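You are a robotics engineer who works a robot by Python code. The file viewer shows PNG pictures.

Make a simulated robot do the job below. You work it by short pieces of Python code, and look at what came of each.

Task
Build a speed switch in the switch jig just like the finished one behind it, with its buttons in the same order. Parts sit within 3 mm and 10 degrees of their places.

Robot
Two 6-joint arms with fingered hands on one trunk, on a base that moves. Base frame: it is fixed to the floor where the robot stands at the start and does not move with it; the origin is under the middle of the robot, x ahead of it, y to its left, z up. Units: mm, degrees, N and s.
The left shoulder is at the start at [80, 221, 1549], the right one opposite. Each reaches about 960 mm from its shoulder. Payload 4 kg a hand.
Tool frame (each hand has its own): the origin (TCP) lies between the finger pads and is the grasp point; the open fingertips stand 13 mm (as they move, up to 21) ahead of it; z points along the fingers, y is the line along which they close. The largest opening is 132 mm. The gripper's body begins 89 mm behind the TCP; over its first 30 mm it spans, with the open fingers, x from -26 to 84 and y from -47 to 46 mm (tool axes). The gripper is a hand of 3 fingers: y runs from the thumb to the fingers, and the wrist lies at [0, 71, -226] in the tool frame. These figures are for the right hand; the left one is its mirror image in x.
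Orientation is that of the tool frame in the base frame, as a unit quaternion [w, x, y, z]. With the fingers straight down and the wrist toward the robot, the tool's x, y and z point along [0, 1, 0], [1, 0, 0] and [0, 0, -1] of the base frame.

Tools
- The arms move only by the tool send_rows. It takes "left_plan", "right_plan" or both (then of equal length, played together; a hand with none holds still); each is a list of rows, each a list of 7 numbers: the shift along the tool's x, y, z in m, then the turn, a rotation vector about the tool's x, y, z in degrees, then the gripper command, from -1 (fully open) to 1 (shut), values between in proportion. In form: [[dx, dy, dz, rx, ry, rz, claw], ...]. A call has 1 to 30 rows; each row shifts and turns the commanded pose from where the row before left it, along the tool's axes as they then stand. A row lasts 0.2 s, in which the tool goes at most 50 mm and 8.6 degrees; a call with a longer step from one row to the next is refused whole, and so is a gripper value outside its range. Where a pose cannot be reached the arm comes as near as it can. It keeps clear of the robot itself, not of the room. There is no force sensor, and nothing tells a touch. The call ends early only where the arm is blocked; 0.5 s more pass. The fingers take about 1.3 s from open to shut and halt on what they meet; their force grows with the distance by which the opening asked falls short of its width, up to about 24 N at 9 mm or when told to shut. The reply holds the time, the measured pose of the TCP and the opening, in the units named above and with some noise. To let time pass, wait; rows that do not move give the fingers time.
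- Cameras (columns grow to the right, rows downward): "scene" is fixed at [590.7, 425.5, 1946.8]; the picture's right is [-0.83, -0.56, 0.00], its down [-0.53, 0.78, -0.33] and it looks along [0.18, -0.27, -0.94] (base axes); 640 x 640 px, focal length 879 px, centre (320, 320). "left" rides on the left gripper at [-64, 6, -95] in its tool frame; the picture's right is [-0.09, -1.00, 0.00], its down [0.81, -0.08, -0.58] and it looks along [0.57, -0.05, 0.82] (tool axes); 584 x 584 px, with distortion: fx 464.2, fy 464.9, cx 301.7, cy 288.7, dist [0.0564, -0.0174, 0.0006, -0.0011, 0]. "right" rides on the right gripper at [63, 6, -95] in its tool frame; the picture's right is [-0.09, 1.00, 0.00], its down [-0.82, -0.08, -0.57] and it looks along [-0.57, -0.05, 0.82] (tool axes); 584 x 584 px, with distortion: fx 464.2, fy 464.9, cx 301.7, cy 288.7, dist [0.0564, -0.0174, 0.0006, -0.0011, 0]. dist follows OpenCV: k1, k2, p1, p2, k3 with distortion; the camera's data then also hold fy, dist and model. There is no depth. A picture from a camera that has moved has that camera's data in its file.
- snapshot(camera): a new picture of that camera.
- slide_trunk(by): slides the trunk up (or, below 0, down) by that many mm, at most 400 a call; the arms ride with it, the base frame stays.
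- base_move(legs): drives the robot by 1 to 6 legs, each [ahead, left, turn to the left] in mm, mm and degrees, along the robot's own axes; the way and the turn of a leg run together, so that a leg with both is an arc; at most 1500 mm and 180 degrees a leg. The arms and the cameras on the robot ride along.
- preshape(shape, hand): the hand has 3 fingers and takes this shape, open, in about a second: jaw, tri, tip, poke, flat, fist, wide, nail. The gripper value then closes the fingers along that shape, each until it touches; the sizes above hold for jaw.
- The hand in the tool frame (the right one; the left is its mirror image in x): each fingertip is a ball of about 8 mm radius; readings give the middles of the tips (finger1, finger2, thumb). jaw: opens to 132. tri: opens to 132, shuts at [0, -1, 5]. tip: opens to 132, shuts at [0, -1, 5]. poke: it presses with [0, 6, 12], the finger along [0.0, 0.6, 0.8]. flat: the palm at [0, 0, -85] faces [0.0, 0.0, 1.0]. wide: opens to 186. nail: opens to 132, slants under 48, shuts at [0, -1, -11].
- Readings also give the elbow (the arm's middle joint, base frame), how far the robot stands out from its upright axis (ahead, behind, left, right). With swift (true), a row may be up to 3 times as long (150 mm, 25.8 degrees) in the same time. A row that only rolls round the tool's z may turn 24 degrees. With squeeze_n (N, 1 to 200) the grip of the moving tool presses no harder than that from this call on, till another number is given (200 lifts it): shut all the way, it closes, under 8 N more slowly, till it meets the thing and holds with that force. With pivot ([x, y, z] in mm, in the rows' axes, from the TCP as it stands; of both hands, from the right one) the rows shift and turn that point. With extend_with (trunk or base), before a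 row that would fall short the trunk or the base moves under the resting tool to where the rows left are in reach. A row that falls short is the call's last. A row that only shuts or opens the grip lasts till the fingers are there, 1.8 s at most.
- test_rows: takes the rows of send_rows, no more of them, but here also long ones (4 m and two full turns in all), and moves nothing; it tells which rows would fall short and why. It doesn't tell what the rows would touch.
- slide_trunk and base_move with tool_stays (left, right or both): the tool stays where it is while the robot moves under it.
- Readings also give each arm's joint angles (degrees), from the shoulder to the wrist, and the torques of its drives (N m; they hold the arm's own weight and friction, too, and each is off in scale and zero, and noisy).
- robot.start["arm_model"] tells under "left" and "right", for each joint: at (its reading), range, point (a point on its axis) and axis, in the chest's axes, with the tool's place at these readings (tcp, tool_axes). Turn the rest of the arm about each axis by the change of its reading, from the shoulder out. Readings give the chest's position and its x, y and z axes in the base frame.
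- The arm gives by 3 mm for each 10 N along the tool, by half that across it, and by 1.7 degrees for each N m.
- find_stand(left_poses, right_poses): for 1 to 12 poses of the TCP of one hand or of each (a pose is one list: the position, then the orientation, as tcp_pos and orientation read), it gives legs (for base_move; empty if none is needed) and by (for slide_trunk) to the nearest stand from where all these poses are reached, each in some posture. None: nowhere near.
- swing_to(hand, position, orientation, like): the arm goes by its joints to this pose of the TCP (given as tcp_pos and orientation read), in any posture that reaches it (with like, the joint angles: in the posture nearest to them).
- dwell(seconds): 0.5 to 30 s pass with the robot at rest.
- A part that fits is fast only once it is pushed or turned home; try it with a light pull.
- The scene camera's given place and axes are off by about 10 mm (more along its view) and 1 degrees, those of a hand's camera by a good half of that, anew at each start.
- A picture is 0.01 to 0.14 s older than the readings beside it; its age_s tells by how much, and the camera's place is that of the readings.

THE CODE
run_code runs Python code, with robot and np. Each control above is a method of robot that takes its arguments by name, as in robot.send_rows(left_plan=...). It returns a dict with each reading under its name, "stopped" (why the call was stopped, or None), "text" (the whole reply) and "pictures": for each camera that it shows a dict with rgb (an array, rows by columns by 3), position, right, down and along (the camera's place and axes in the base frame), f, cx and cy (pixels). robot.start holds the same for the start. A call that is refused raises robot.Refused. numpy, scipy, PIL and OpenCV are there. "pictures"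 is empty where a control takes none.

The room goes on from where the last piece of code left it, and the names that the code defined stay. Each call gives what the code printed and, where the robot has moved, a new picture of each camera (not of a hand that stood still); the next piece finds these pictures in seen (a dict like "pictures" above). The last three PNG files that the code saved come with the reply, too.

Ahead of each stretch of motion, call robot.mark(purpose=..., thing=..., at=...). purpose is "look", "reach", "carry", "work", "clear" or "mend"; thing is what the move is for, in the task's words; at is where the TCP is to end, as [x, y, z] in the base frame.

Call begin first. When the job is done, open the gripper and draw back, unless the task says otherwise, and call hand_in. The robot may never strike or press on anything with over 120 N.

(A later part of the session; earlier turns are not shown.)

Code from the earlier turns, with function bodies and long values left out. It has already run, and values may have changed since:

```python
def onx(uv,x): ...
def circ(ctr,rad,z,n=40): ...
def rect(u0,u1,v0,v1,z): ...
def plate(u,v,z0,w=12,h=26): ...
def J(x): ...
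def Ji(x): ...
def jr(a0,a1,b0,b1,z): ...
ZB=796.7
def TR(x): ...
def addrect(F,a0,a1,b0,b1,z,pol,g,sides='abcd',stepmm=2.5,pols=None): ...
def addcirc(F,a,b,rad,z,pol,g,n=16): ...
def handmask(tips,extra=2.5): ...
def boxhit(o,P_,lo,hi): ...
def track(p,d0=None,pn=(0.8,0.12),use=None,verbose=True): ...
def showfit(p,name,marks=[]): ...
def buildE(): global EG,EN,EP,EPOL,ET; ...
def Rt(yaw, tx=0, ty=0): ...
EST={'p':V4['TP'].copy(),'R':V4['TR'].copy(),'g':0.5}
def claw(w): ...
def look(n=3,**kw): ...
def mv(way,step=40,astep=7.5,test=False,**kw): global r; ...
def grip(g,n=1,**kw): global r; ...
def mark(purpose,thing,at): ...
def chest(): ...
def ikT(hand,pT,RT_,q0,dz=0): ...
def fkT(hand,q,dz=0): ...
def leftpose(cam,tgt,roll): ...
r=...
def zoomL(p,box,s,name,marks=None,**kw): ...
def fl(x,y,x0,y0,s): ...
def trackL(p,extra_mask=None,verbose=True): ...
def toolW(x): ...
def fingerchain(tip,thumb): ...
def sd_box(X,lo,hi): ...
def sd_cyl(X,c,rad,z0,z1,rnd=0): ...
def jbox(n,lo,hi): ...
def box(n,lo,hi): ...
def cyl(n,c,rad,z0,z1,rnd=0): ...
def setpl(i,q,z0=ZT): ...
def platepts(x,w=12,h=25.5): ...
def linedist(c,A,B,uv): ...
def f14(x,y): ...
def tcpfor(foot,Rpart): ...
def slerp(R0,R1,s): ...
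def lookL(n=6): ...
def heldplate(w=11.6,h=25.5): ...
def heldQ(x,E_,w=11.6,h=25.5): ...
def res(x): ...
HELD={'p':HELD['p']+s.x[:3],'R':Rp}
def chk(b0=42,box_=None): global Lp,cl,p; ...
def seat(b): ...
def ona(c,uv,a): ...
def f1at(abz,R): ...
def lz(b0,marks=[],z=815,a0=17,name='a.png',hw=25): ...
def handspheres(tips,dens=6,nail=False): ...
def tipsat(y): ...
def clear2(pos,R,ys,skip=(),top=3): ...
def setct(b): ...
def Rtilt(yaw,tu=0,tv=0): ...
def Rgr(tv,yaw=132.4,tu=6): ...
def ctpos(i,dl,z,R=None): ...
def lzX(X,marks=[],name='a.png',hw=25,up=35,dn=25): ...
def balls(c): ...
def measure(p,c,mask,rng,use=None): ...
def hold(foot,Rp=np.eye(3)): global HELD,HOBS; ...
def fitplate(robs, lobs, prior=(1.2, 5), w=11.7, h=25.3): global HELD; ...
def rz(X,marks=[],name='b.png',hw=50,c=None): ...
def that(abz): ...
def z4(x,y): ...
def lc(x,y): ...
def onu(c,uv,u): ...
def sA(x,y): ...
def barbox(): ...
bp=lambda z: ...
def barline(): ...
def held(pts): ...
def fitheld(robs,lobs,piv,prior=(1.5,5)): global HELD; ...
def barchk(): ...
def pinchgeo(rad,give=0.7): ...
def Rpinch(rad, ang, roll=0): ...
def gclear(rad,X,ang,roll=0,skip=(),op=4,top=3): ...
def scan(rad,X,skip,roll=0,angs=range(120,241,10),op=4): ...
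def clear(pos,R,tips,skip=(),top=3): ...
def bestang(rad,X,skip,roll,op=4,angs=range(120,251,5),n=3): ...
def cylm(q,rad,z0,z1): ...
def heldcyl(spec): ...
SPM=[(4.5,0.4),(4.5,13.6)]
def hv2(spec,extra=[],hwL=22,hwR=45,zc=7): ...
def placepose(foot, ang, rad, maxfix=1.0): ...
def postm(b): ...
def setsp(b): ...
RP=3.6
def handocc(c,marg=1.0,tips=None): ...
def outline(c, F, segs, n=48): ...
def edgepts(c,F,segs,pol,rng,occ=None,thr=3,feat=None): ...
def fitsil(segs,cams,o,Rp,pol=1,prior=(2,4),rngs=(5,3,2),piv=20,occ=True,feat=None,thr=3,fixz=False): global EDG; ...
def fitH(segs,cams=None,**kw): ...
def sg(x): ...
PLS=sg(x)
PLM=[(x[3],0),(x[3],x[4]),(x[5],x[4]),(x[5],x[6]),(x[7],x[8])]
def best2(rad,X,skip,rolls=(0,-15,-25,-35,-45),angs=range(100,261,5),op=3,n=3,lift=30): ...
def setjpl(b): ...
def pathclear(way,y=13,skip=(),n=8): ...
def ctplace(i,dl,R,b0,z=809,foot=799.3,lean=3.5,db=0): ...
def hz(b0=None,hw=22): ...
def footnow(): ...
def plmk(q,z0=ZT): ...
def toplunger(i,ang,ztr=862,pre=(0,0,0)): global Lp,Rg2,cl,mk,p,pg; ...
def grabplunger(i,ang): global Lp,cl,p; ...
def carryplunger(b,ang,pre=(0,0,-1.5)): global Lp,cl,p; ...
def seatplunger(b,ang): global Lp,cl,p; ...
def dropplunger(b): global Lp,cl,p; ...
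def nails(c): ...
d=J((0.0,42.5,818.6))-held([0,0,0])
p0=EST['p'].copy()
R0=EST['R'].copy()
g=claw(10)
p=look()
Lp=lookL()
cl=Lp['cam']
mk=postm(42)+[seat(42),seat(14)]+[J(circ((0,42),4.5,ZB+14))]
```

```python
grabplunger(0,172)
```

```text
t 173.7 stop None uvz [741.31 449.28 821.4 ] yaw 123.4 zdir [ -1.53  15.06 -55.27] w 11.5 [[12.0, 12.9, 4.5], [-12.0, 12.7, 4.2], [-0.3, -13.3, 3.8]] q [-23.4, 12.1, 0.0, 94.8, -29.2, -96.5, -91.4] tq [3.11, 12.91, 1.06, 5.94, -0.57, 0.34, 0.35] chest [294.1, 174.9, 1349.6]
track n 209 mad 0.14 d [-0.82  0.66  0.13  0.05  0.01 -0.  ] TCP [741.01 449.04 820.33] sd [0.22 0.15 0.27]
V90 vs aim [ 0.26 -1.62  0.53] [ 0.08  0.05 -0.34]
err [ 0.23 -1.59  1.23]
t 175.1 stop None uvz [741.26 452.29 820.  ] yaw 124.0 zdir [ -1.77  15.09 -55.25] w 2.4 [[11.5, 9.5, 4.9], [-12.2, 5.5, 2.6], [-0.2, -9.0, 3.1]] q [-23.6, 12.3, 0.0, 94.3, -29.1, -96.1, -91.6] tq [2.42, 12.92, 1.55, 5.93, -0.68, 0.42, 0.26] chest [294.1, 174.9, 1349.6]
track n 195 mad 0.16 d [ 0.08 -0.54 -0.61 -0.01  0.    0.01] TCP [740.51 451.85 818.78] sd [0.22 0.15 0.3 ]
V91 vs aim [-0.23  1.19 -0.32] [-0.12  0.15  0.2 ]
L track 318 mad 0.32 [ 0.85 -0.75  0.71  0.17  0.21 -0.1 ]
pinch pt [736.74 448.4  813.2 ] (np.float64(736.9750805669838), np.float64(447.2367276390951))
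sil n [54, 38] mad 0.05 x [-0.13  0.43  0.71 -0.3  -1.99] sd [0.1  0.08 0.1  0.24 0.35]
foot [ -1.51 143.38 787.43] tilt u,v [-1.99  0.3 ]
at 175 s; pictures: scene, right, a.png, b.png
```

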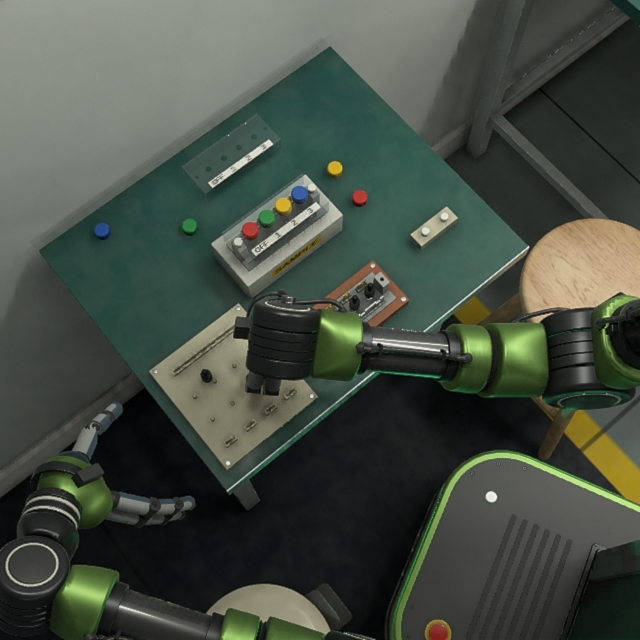

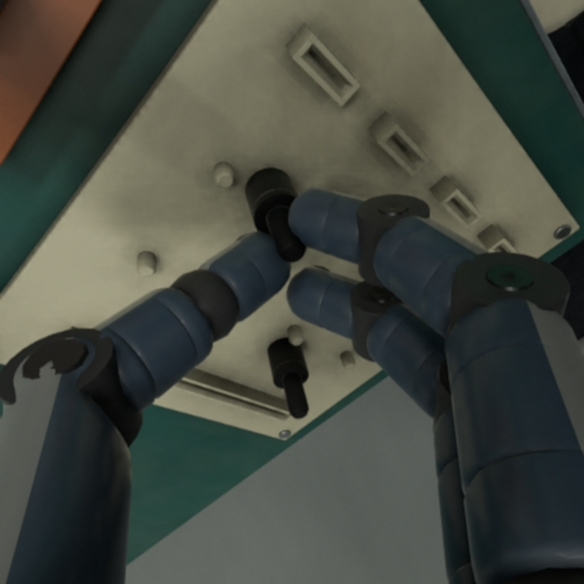

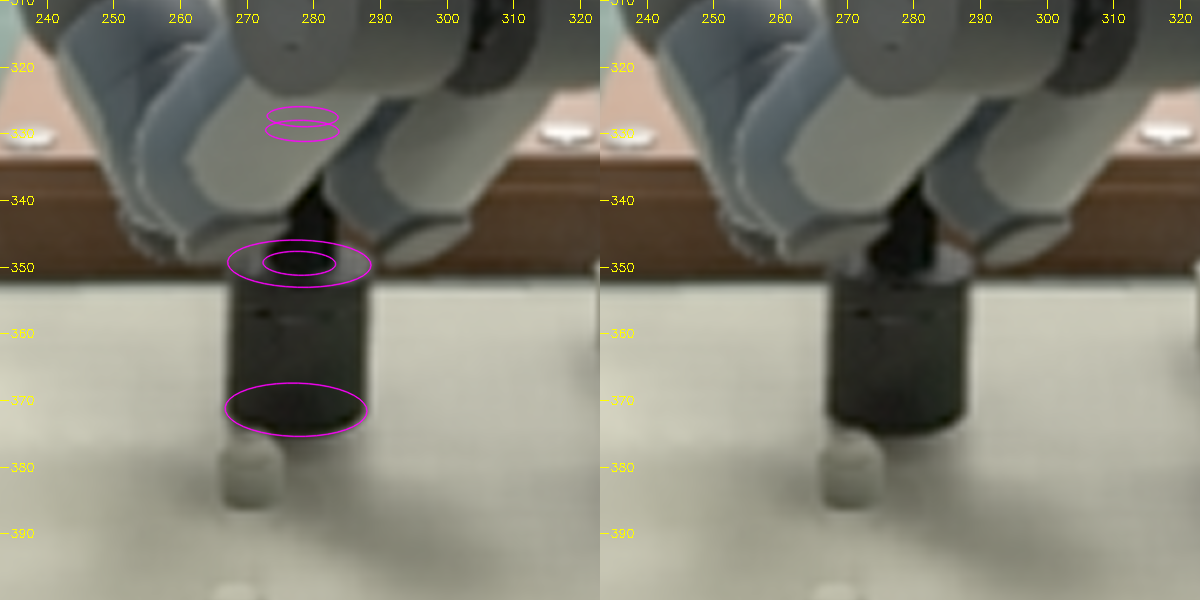

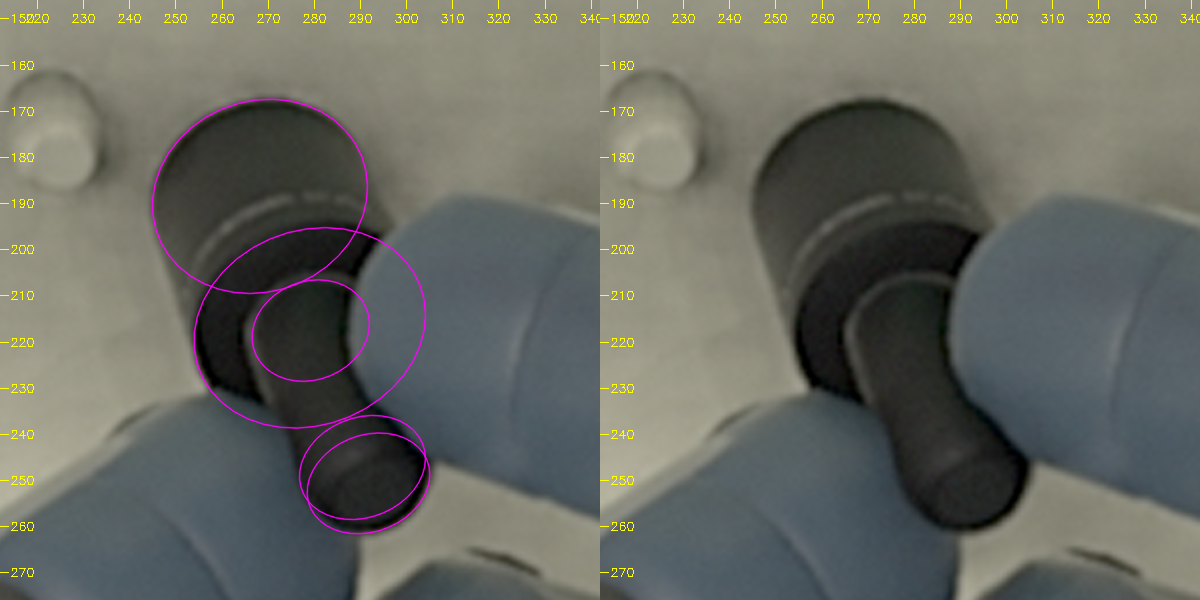

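```python
def carryplunger(b,ang,pre=(0,0,-1)):
    global p,Lp,cl
    pp,Rp_=placepose(J((0.2,b,829)),ang,RP,0.8); pp=pp+pre
    p0=EST['p'].copy(); R0=EST['R'].copy(); up=p0+[0,0,53]
    way=[(p0+[0,0,10],R0,1,10),(up+[0,-4,-8],R0,1,22),(up+(pp-up)*[.2,.2,0]+[0,0,2],slerp(R0,Rp_,0.2),1),(pp+[0,min(16,50-b),13],Rp_,1),(pp+[0,1,7],Rp_,1),(pp,Rp_,1)]
    pc=pathclear(way,y=9); print(pc,clear(pp+[0,0,-16],Rp_,tipsat(13),('post%d'%b,))); assert min(pc)[0]>3
    print([(np.array(w[0])+w[1]@HELD['p']).round() for w in way])
    mark('carry','plunger',pp+[0,0,-16])
    mv(way)
    p=look(); Lp=lookL(); cl=Lp['cam']; fitH(PLS,cams=[p['cam']],prior=(0.3,1.0))
    hv2(PLM,postm(b),hwL=30,hwR=65,zc=10)
carryplunger(14,178)
```

```text
[(14.5, 'peg00'), (22.9, 'peg00'), (53.0, 'pillarL'), (28.0, 'pillarL'), (24.1, 'jpls-14'), (20.1, 'jpls-14')] [(5.2, 'jct14'), (11.1, 'post42'), (11.8, 'jbar')]
[array([738., 448., 797.]), array([738., 444., 832.]), array([738., 422., 842.]), array([740., 334., 841.]), array([740., 319., 835.]), array([740., 318., 828.])]
t 177.4 stop None uvz [745.62 323.06 859.4 ] yaw 129.2 zdir [ -4.94  14.75 -55.15] w 1.1 [[13.0, 7.9, 5.4], [-11.5, 3.9, 3.1], [0.0, -9.7, 4.7]] q [-8.8, 2.1, 0.0, 114.4, -23.1, -97.8, -113.3] tq [3.56, 8.57, 1.59, 5.35, -0.76, 0.66, 0.25] chest [294.1, 174.6, 1349.6]
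track n 358 mad 0.26 d [ 1.1   0.1   0.64 -0.04  0.21  0.16] TCP [746.33 322.73 860.24] sd [0.19 0.13 0.19]
V92 vs aim [2.73 0.01 0.96] [-0.1   0.3  -0.02]
L track 528 mad 0.25 [ 0.73 -0.9   0.97  0.24  0.16 -0.11]
sil n [47] mad 0.04 x [-0.06 -0.06 -0.11  0.45  0.18] sd [0.12 0.18 0.25 0.31 0.36]
foot [  2.64  14.03 828.88] tilt u,v [ 0.08 -0.33]
at 177 s; pictures: scene, right, a.png, b.png
```

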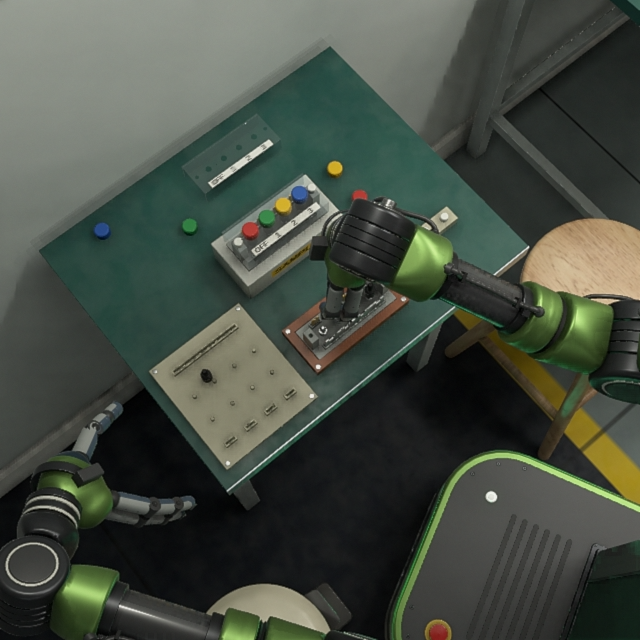

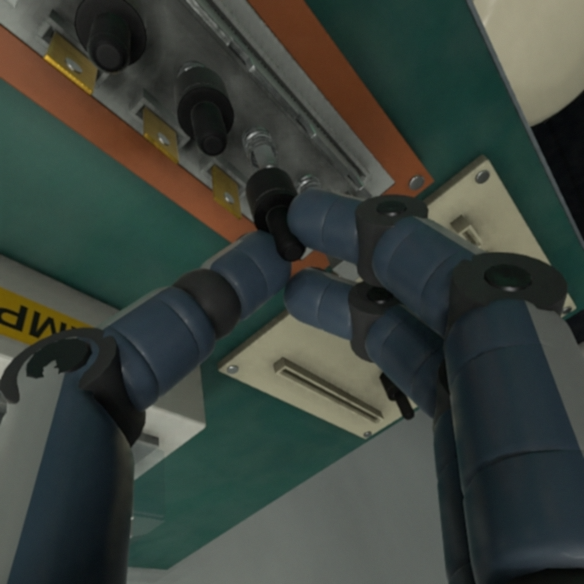

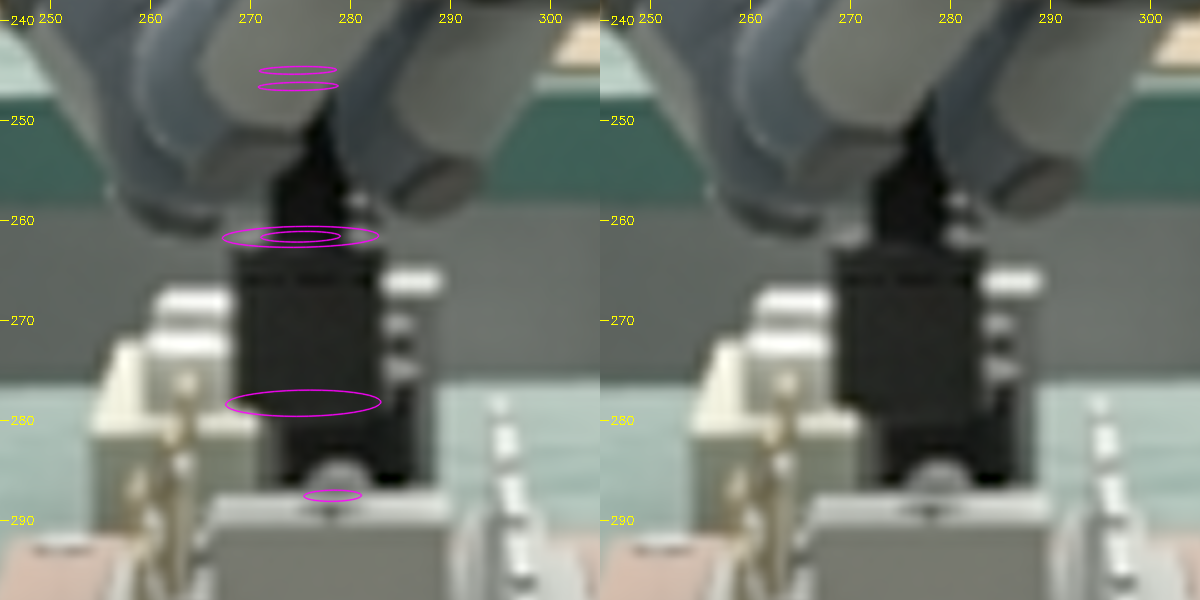

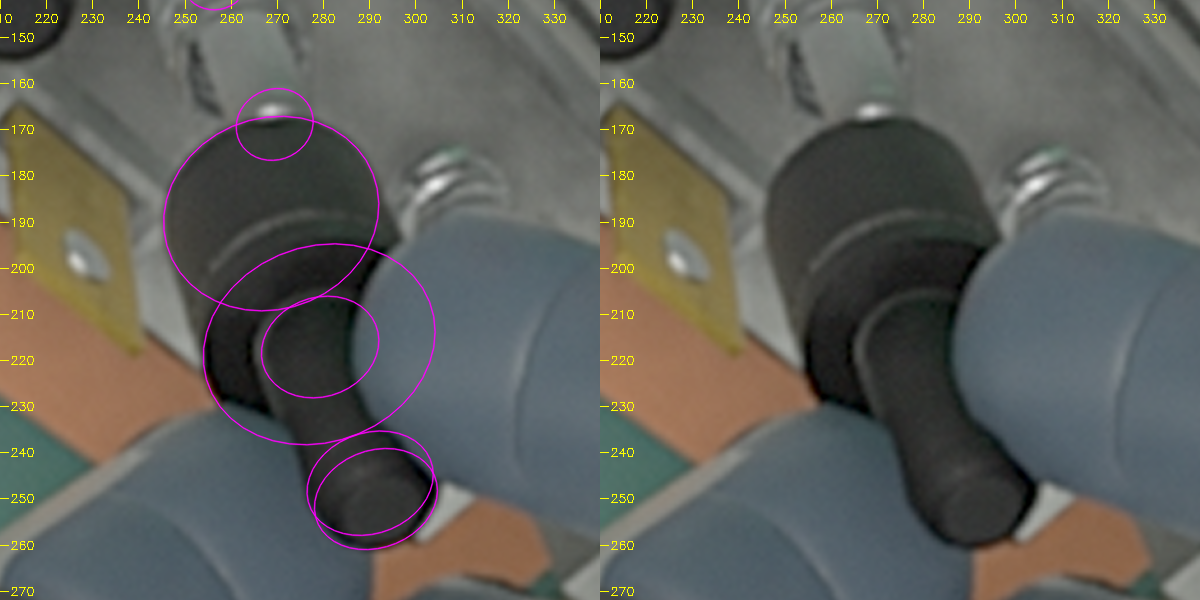

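```python
def seatplunger(b,ang):
    global p,Lp,cl
    pp,Rp_=placepose(J((0.1,b,825)),ang,RP,0.9)
    mv([(pp,Rp_,1),(pp+[0,0,-2.5],Rp_,1),(pp+[0,0,-13.2],Rp_,1,3.6)])
    p=look(); Lp=lookL(); cl=Lp['cam']; print('by aim',Ji(held([0,0,0]))); 
    hv2(PLM,postm(b),hwL=30,hwR=65,zc=10)
    print(clear(EST['p'],EST['R'],tipsat(13),skip=('post%d'%b,)))
seatplunger(14,178)
```

```text
t 178.8 stop None uvz [743.53 322.03 843.6 ] yaw 129.3 zdir [ -4.6   14.45 -55.26] w 1.1 [[13.0, 7.9, 5.4], [-11.5, 3.9, 3.1], [0.0, -9.7, 4.7]] q [-9.3, 0.8, 0.0, 113.0, -23.6, -95.4, -111.9] tq [2.59, 8.51, 1.09, 4.66, -0.62, 0.61, 0.3] chest [294.0, 175.3, 1348.6]
track n 325 mad 0.26 d [ 1.37  0.21  0.34 -0.02  0.13  0.27] TCP [742.78 321.77 844.42] sd [0.17 0.14 0.17]
V93 vs aim [-0.96 -1.08  1.28] [-0.15 -0.3  -0.03]
L track 525 mad 0.24 [ 0.94 -0.7   1.02  0.24  0.21 -0.12]
by aim [ -0.71  12.85 813.07]
[(6.6, 'jct14'), (12.3, 'post42'), (12.9, 'jbar')]
at 179 s; pictures: scene, right, a.png, b.png
```

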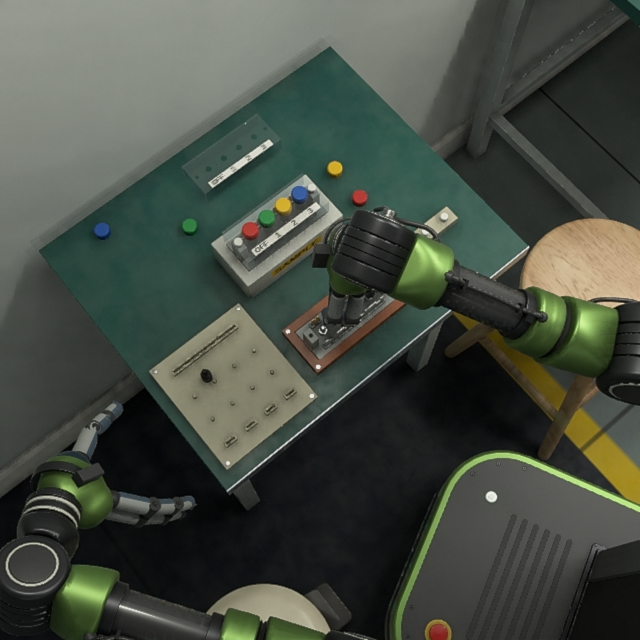

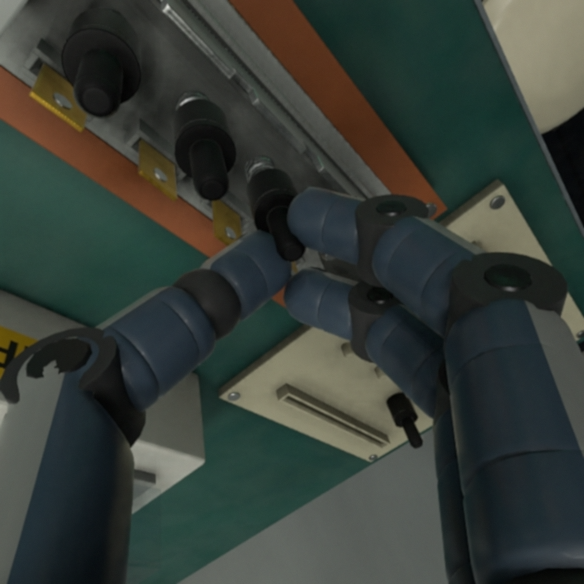

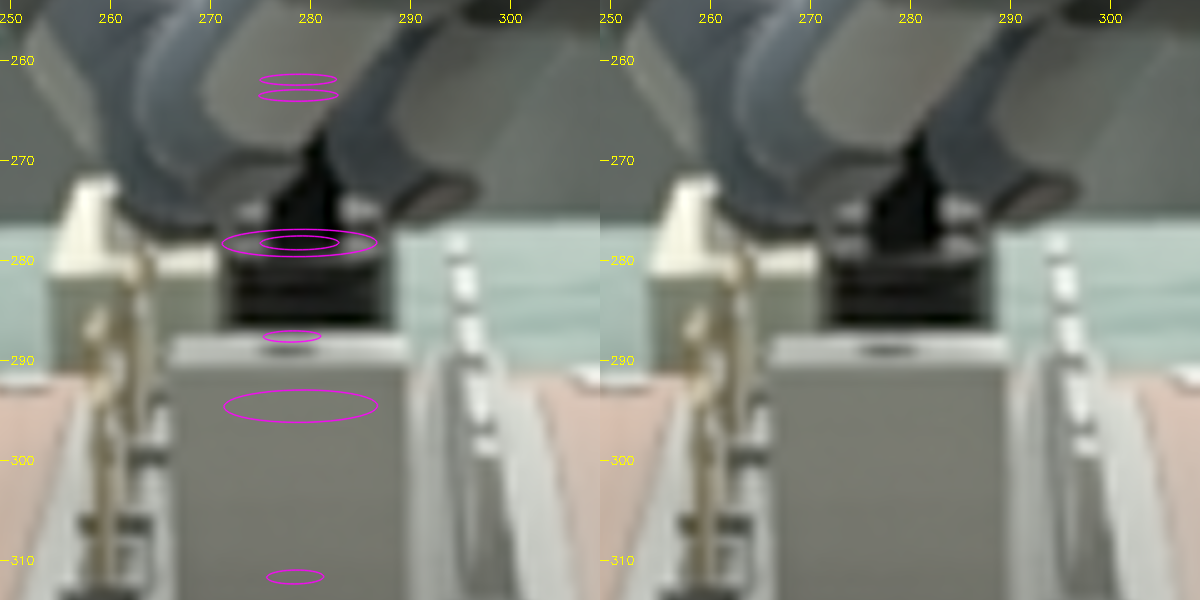

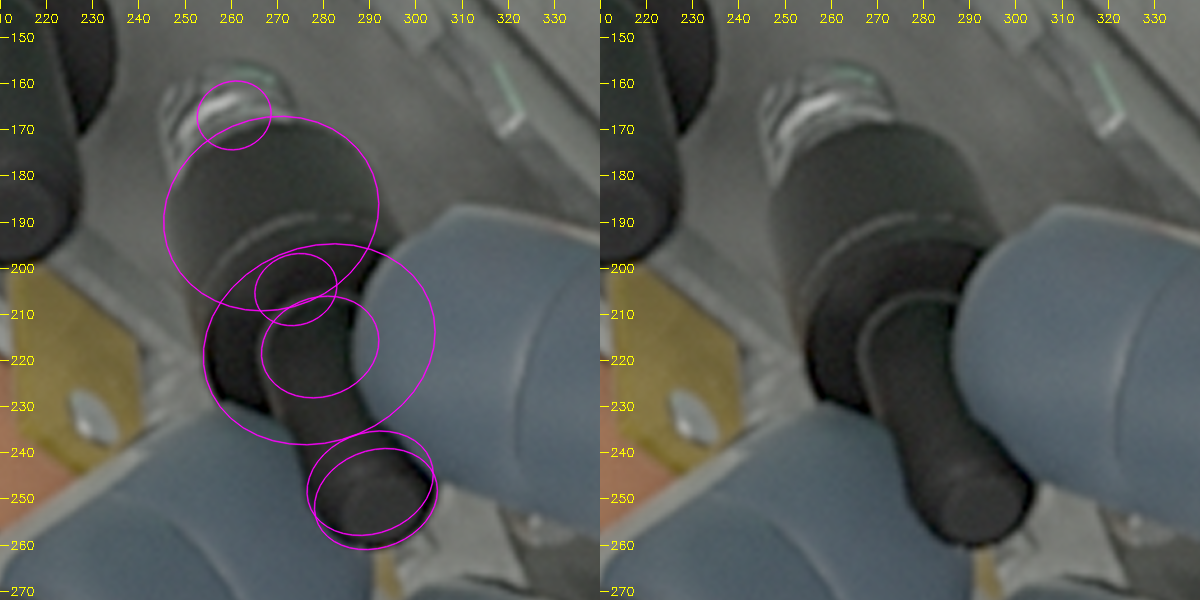

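```python
HELD['p']=HELD['p']+EST['R'].T@np.array([0,0,-0.5])
dropplunger(14)
import shutil; shutil.copy('b.png','c.png')
toplunger(3,165,ztr=866,pre=(0,0,-1))
```

```text
t 180.7 stop None uvz [743.73 321.36 871.4 ] yaw 129.3 zdir [ -4.6   14.45 -55.26] w 9.9 [[11.8, 14.1, 6.0], [-12.2, 12.9, 5.2], [0.4, -14.4, 4.0]] q [-9.3, 2.3, 0.0, 115.9, -23.8, -99.4, -113.7] tq [2.03, 9.54, 1.42, 5.93, -0.6, 0.39, 0.2] chest [294.1, 175.4, 1348.6]
track n 423 mad 0.24 d [0.74 0.39 0.01 0.08 0.18 0.2 ] TCP [744.05 322.53 869.35] sd [0.21 0.13 0.2 ]
V94 vs aim [ 1.27  0.77 -2.06] [ 0.05 -0.01 -0.06]
L track 528 mad 0.23 [ 0.82 -0.71  1.06  0.25  0.19 -0.12]
sil n [72] mad 0.24 x [-0.26  0.46  0.   -0.73  0.65] sd [0.06 0.06 0.01 0.24 0.26]
[ -0.49  14.21 811.  ] [0.65 0.73]
[(11.9, 'jpls14'), (25.3, 'pillarL'), (9.0, 'pls3')]
t 183.0 stop None uvz [795.33 509.07 839.5 ] yaw 117.1 zdir [  0.61  15.34 -55.21] w 9.9 [[11.8, 14.1, 6.0], [-12.2, 12.9, 5.2], [0.4, -14.4, 4.0]] q [-23.8, 25.3, 0.0, 78.6, -30.3, -96.7, -84.2] tq [3.53, 16.6, 0.25, 6.38, -0.65, 0.47, 0.13] chest [294.4, 175.8, 1348.6]
track n 76 mad 0.06 d [-0.63  0.88  0.33  0.03  0.07  0.04] TCP [794.21 509.5  838.45] sd [0.51 0.53 0.55]
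V95 vs aim [-2.55 -0.14  0.35] [ 0.12 -0.17  0.41]
L track 472 mad 0.24 [ 0.79 -0.53  0.96  0.25  0.16 -0.11]
sil n [77, 94] mad 0.01 x [-0.42 -0.06  0.   -0.    0.  ] sd [0.03 0.04 0.01 0.05 0.05]
plunger at [792.18 506.64 786.3 ] was (792.6, 506.7)
at 183 s; pictures: scene, right, c.png, a.png, b.png
```

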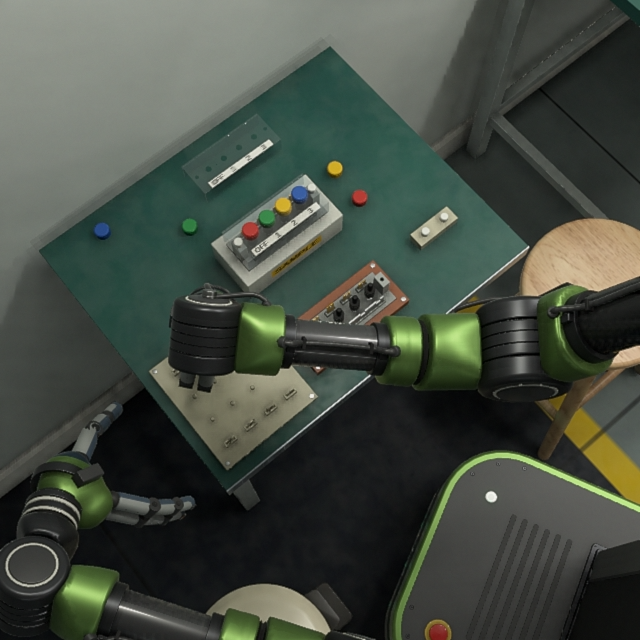

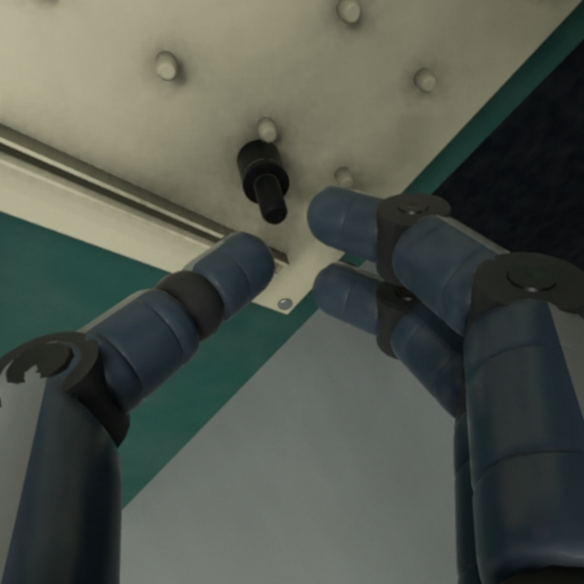

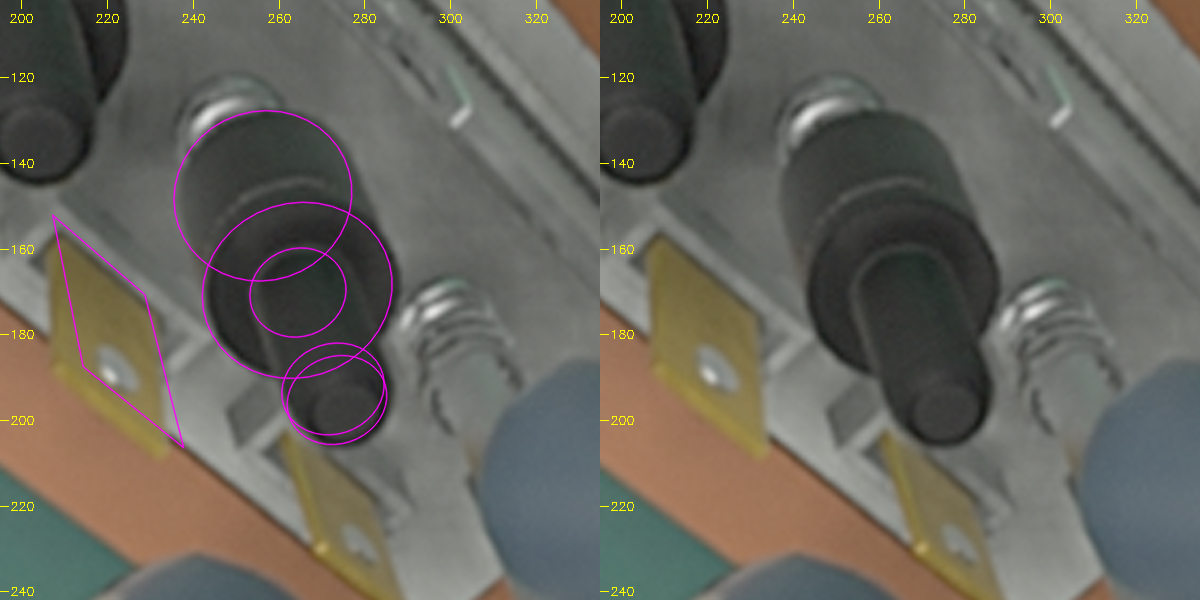

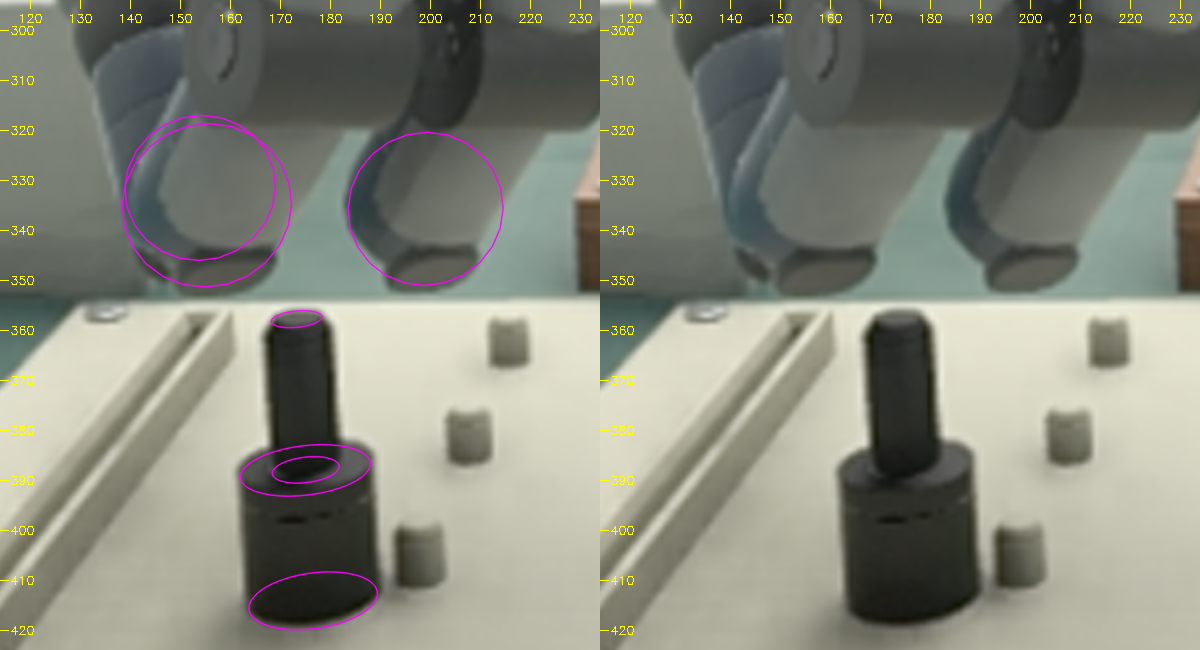

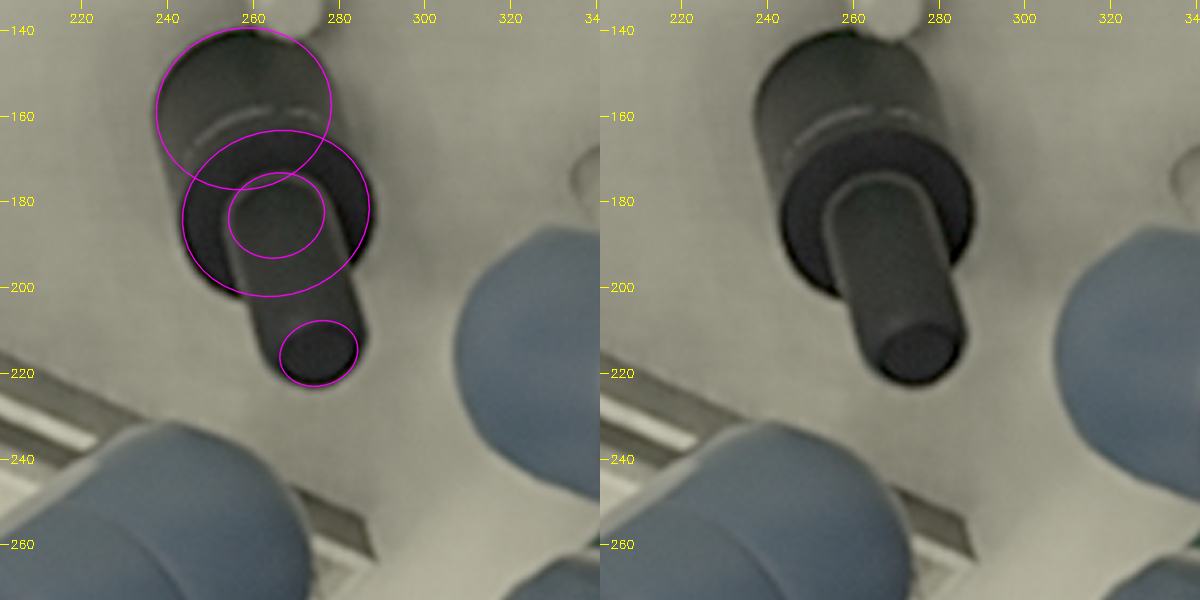

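```python
grabplunger(3,165)
```

```text
t 184.0 stop None uvz [797.34 511.43 820.8 ] yaw 116.6 zdir [  0.58  15.28 -55.22] w 9.9 [[11.8, 14.1, 6.0], [-12.2, 12.9, 5.2], [0.4, -14.4, 4.0]] q [-23.7, 25.5, 0.0, 75.2, -30.2, -94.2, -82.2] tq [3.75, 16.89, 2.18, 5.6, -0.75, 0.32, 0.21] chest [294.1, 175.7, 1349.2]
track n 70 mad 0.10 d [-0.22  1.11  0.99  0.02  0.04  0.07] TCP [797.11 510.75 820.48] sd [0.51 0.54 0.52]
V96 vs aim [0.77 1.17 0.68] [ 0.11 -0.14 -0.13]
err [0.78 1.19 1.36]
t 185.4 stop None uvz [795.71 509.18 819.3 ] yaw 116.6 zdir [  0.58  15.28 -55.22] w 0.0 [[11.8, 9.9, 5.4], [-12.0, 4.2, 3.6], [-0.1, -6.8, 3.5]] q [-23.7, 25.2, 0.0, 75.6, -30.2, -94.2, -82.2] tq [2.97, 17.51, 1.2, 6.27, -0.7, 0.35, 0.23] chest [294.1, 175.7, 1349.2]
track n 60 mad 0.07 d [0.06 0.8  0.87 0.03 0.03 0.01] TCP [795.36 509.51 818.82] sd [0.52 0.54 0.51]
V97 vs aim [-0.98 -0.07 -0.28] [ 0.01 -0.21 -0.17]
L track 374 mad 0.24 [ 0.65 -0.88  0.83  0.23  0.13 -0.11]
pinch pt [791.21 506.59 813.2 ] (np.float64(792.178423840119), np.float64(506.6437146749566))
sil n [46, 43] mad 0.19 x [-1.54  1.38  0.58  0.49 -4.84] sd [0.13 0.07 0.08 0.25 0.47]
foot [ 53.72 203.61 787.35] tilt u,v [-4.84 -0.49]
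at 185 s; pictures: scene, right, a.png, b.png
```

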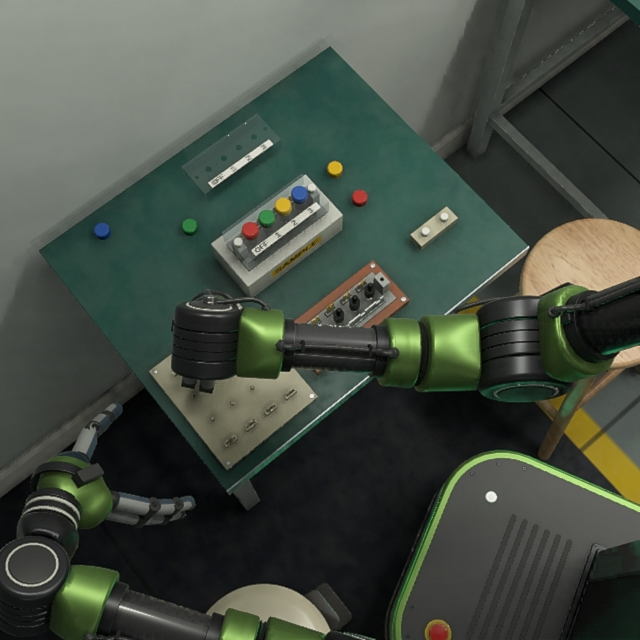

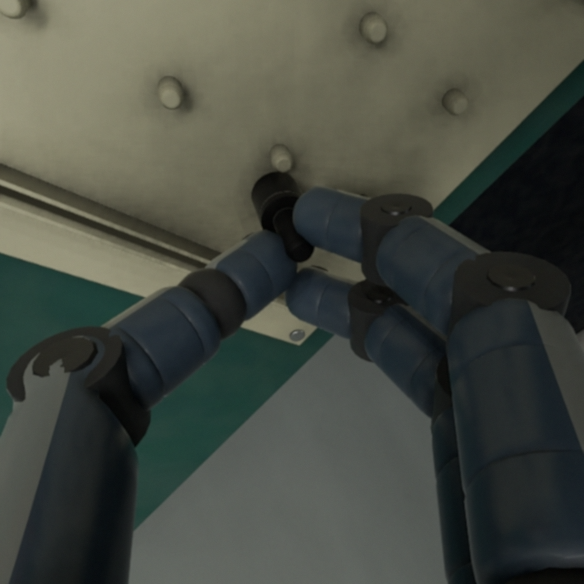

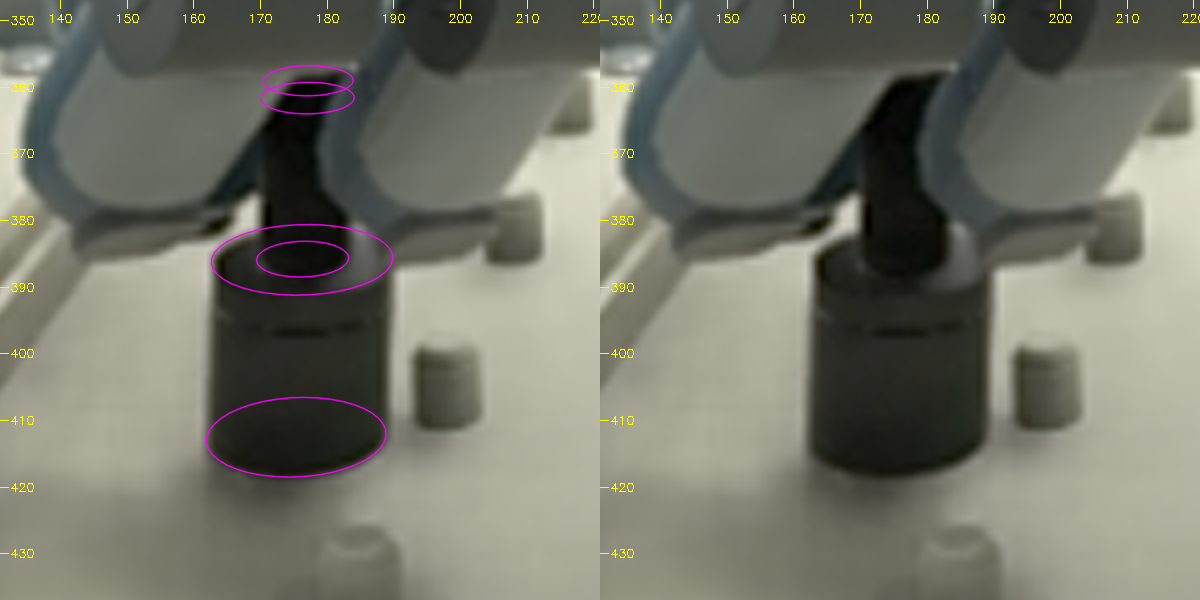

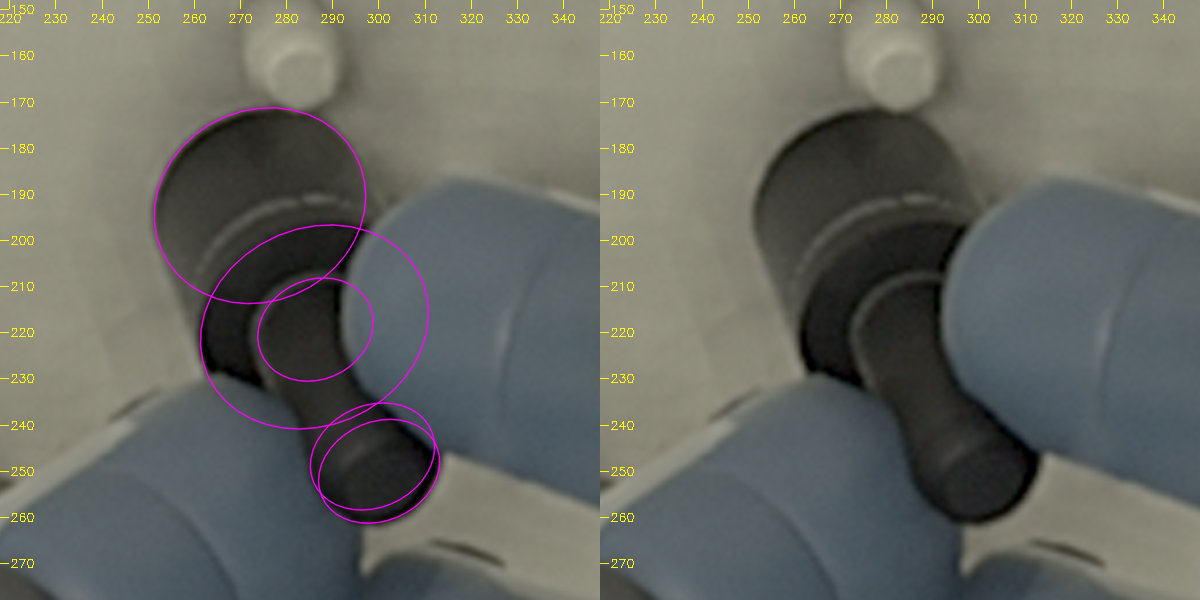

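```python
carryplunger(42,168,pre=(-0.7,0,-0.5))
```

```text
[(11.4, 'peg12'), (21.0, 'peg12'), (55.4, 'peg12'), (28.2, 'pillarL'), (20.9, 'jpls14'), (16.7, 'jpls14')] [(4.2, 'pillarL'), (5.2, 'jct42'), (11.9, 'jpls14')]
[array([792., 508., 797.]), array([792., 504., 832.]), array([782., 476., 842.]), array([739., 354., 842.]), array([739., 347., 836.]), array([739., 346., 828.])]
t 187.8 stop None uvz [745.68 346.95 862.1 ] yaw 118.8 zdir [ -4.44  14.77 -55.18] w 0.0 [[12.3, 8.3, 5.8], [-12.0, 4.2, 3.6], [-0.1, -6.8, 3.5]] q [-12.3, 5.9, 0.0, 110.3, -26.4, -104.8, -102.8] tq [2.83, 11.01, 1.36, 6.23, -0.71, 0.51, 0.25] chest [293.7, 175.3, 1349.2]
track n 381 mad 0.33 d [ 2.16  0.09  1.25 -0.11  0.12  0.32] TCP [745.82 347.71 861.02] sd [0.19 0.15 0.17]
V98 vs aim [ 1.47 -0.31  1.33] [-0.08  0.73  0.04]
L track 526 mad 0.24 [ 0.79 -0.85  0.91  0.24  0.18 -0.11]
sil n [43] mad 0.01 x [ 0.31 -0.13  0.01  0.09  1.  ] sd [0.18 0.16 0.25 0.29 0.54]
foot [  0.53  41.55 829.91] tilt u,v [ 0.76 -0.16]
at 188 s; pictures: scene, right, a.png, b.png
```

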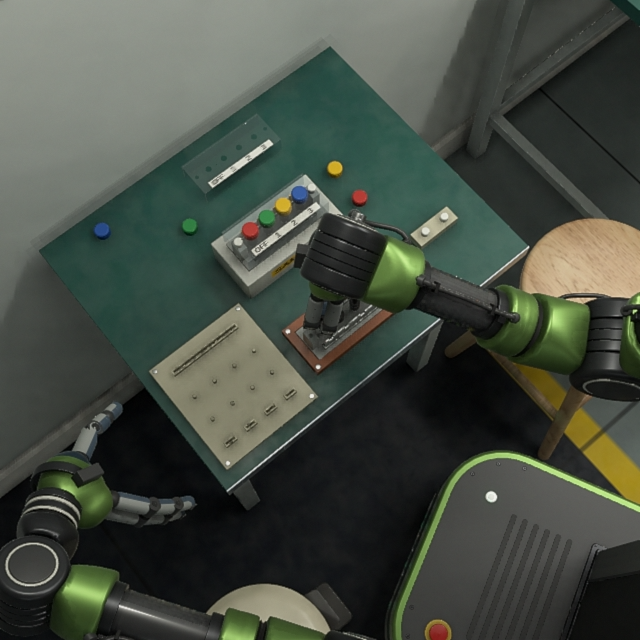

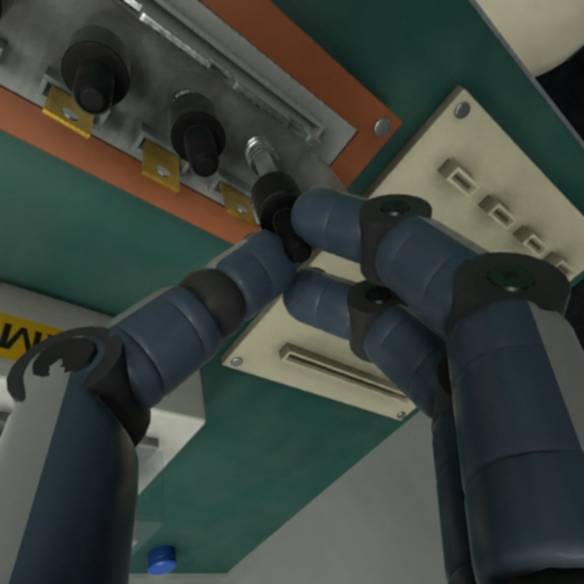

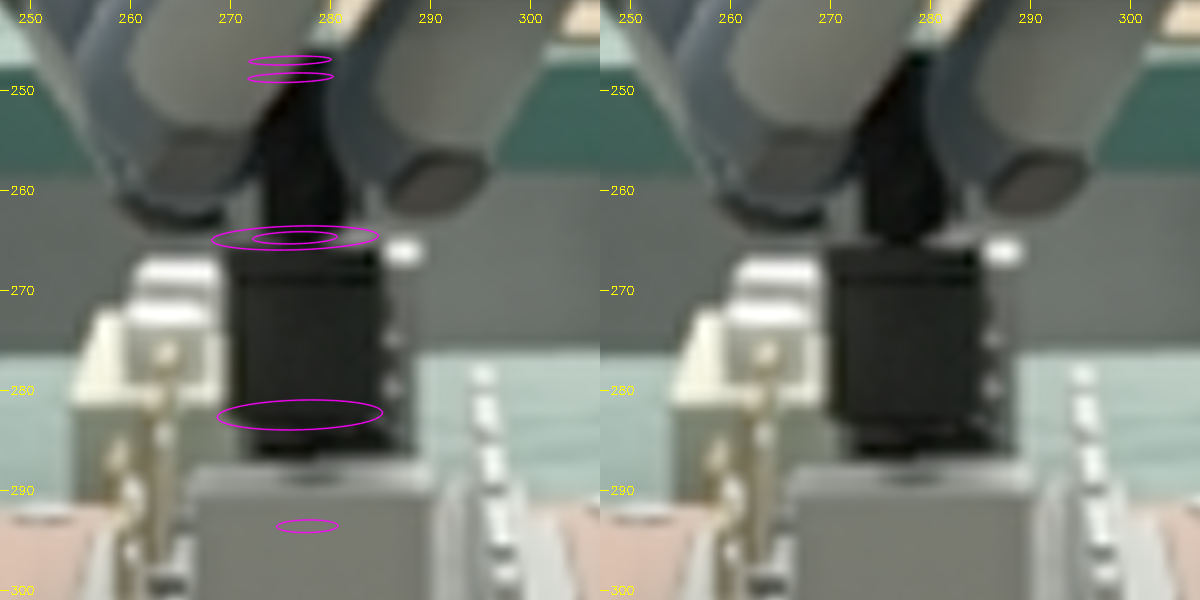

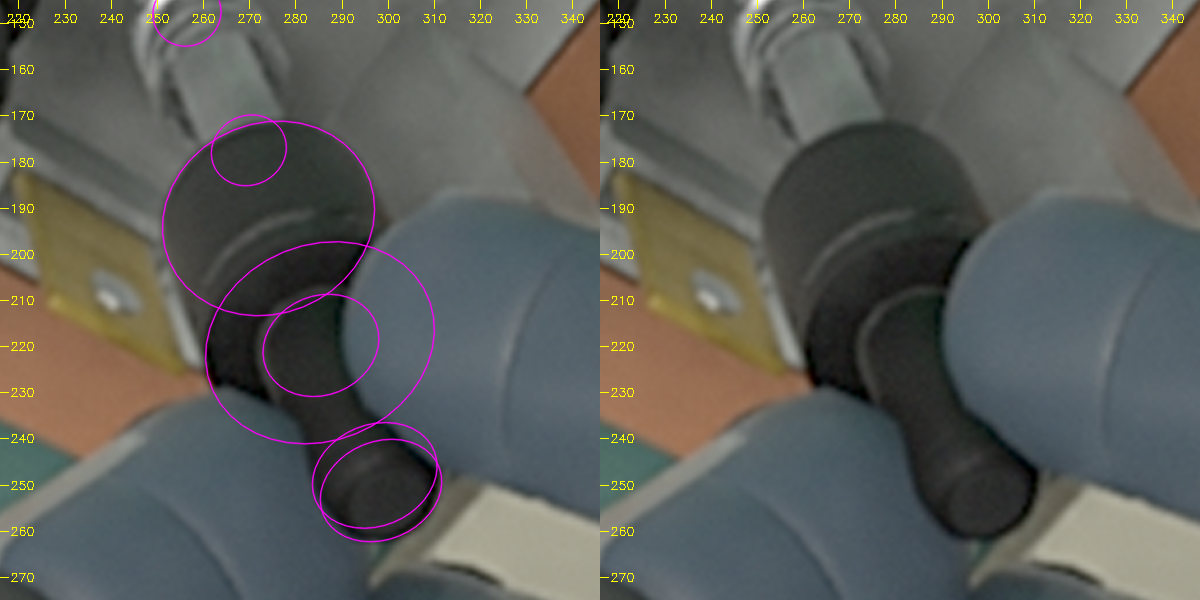

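```python
seatplunger(42,168)
```

```text
t 189.3 stop None uvz [746.23 348.26 843.1 ] yaw 119.1 zdir [ -3.49  14.42 -55.35] w 0.0 [[12.3, 8.3, 5.8], [-12.0, 4.2, 3.6], [-0.1, -6.8, 3.5]] q [-13.0, 4.7, 0.0, 108.5, -27.0, -101.7, -100.9] tq [3.36, 9.27, 1.04, 5.57, -0.55, 0.49, 0.19] chest [293.6, 175.2, 1349.2]
track n 348 mad 0.30 d [ 1.01  0.33  0.83 -0.08  0.25  0.16] TCP [745.44 348.27 843.25] sd [0.16 0.15 0.14]
V99 vs aim [0.43 0.03 0.28] [-0.12 -0.32  0.02]
L track 527 mad 0.23 [ 0.85 -0.8   1.08  0.24  0.18 -0.11]
by aim [  0.71  41.96 812.06]
[(3.6, 'pillarL'), (4.4, 'jct42'), (12.1, 'jct14')]
at 189 s; pictures: scene, right, a.png, b.png
```

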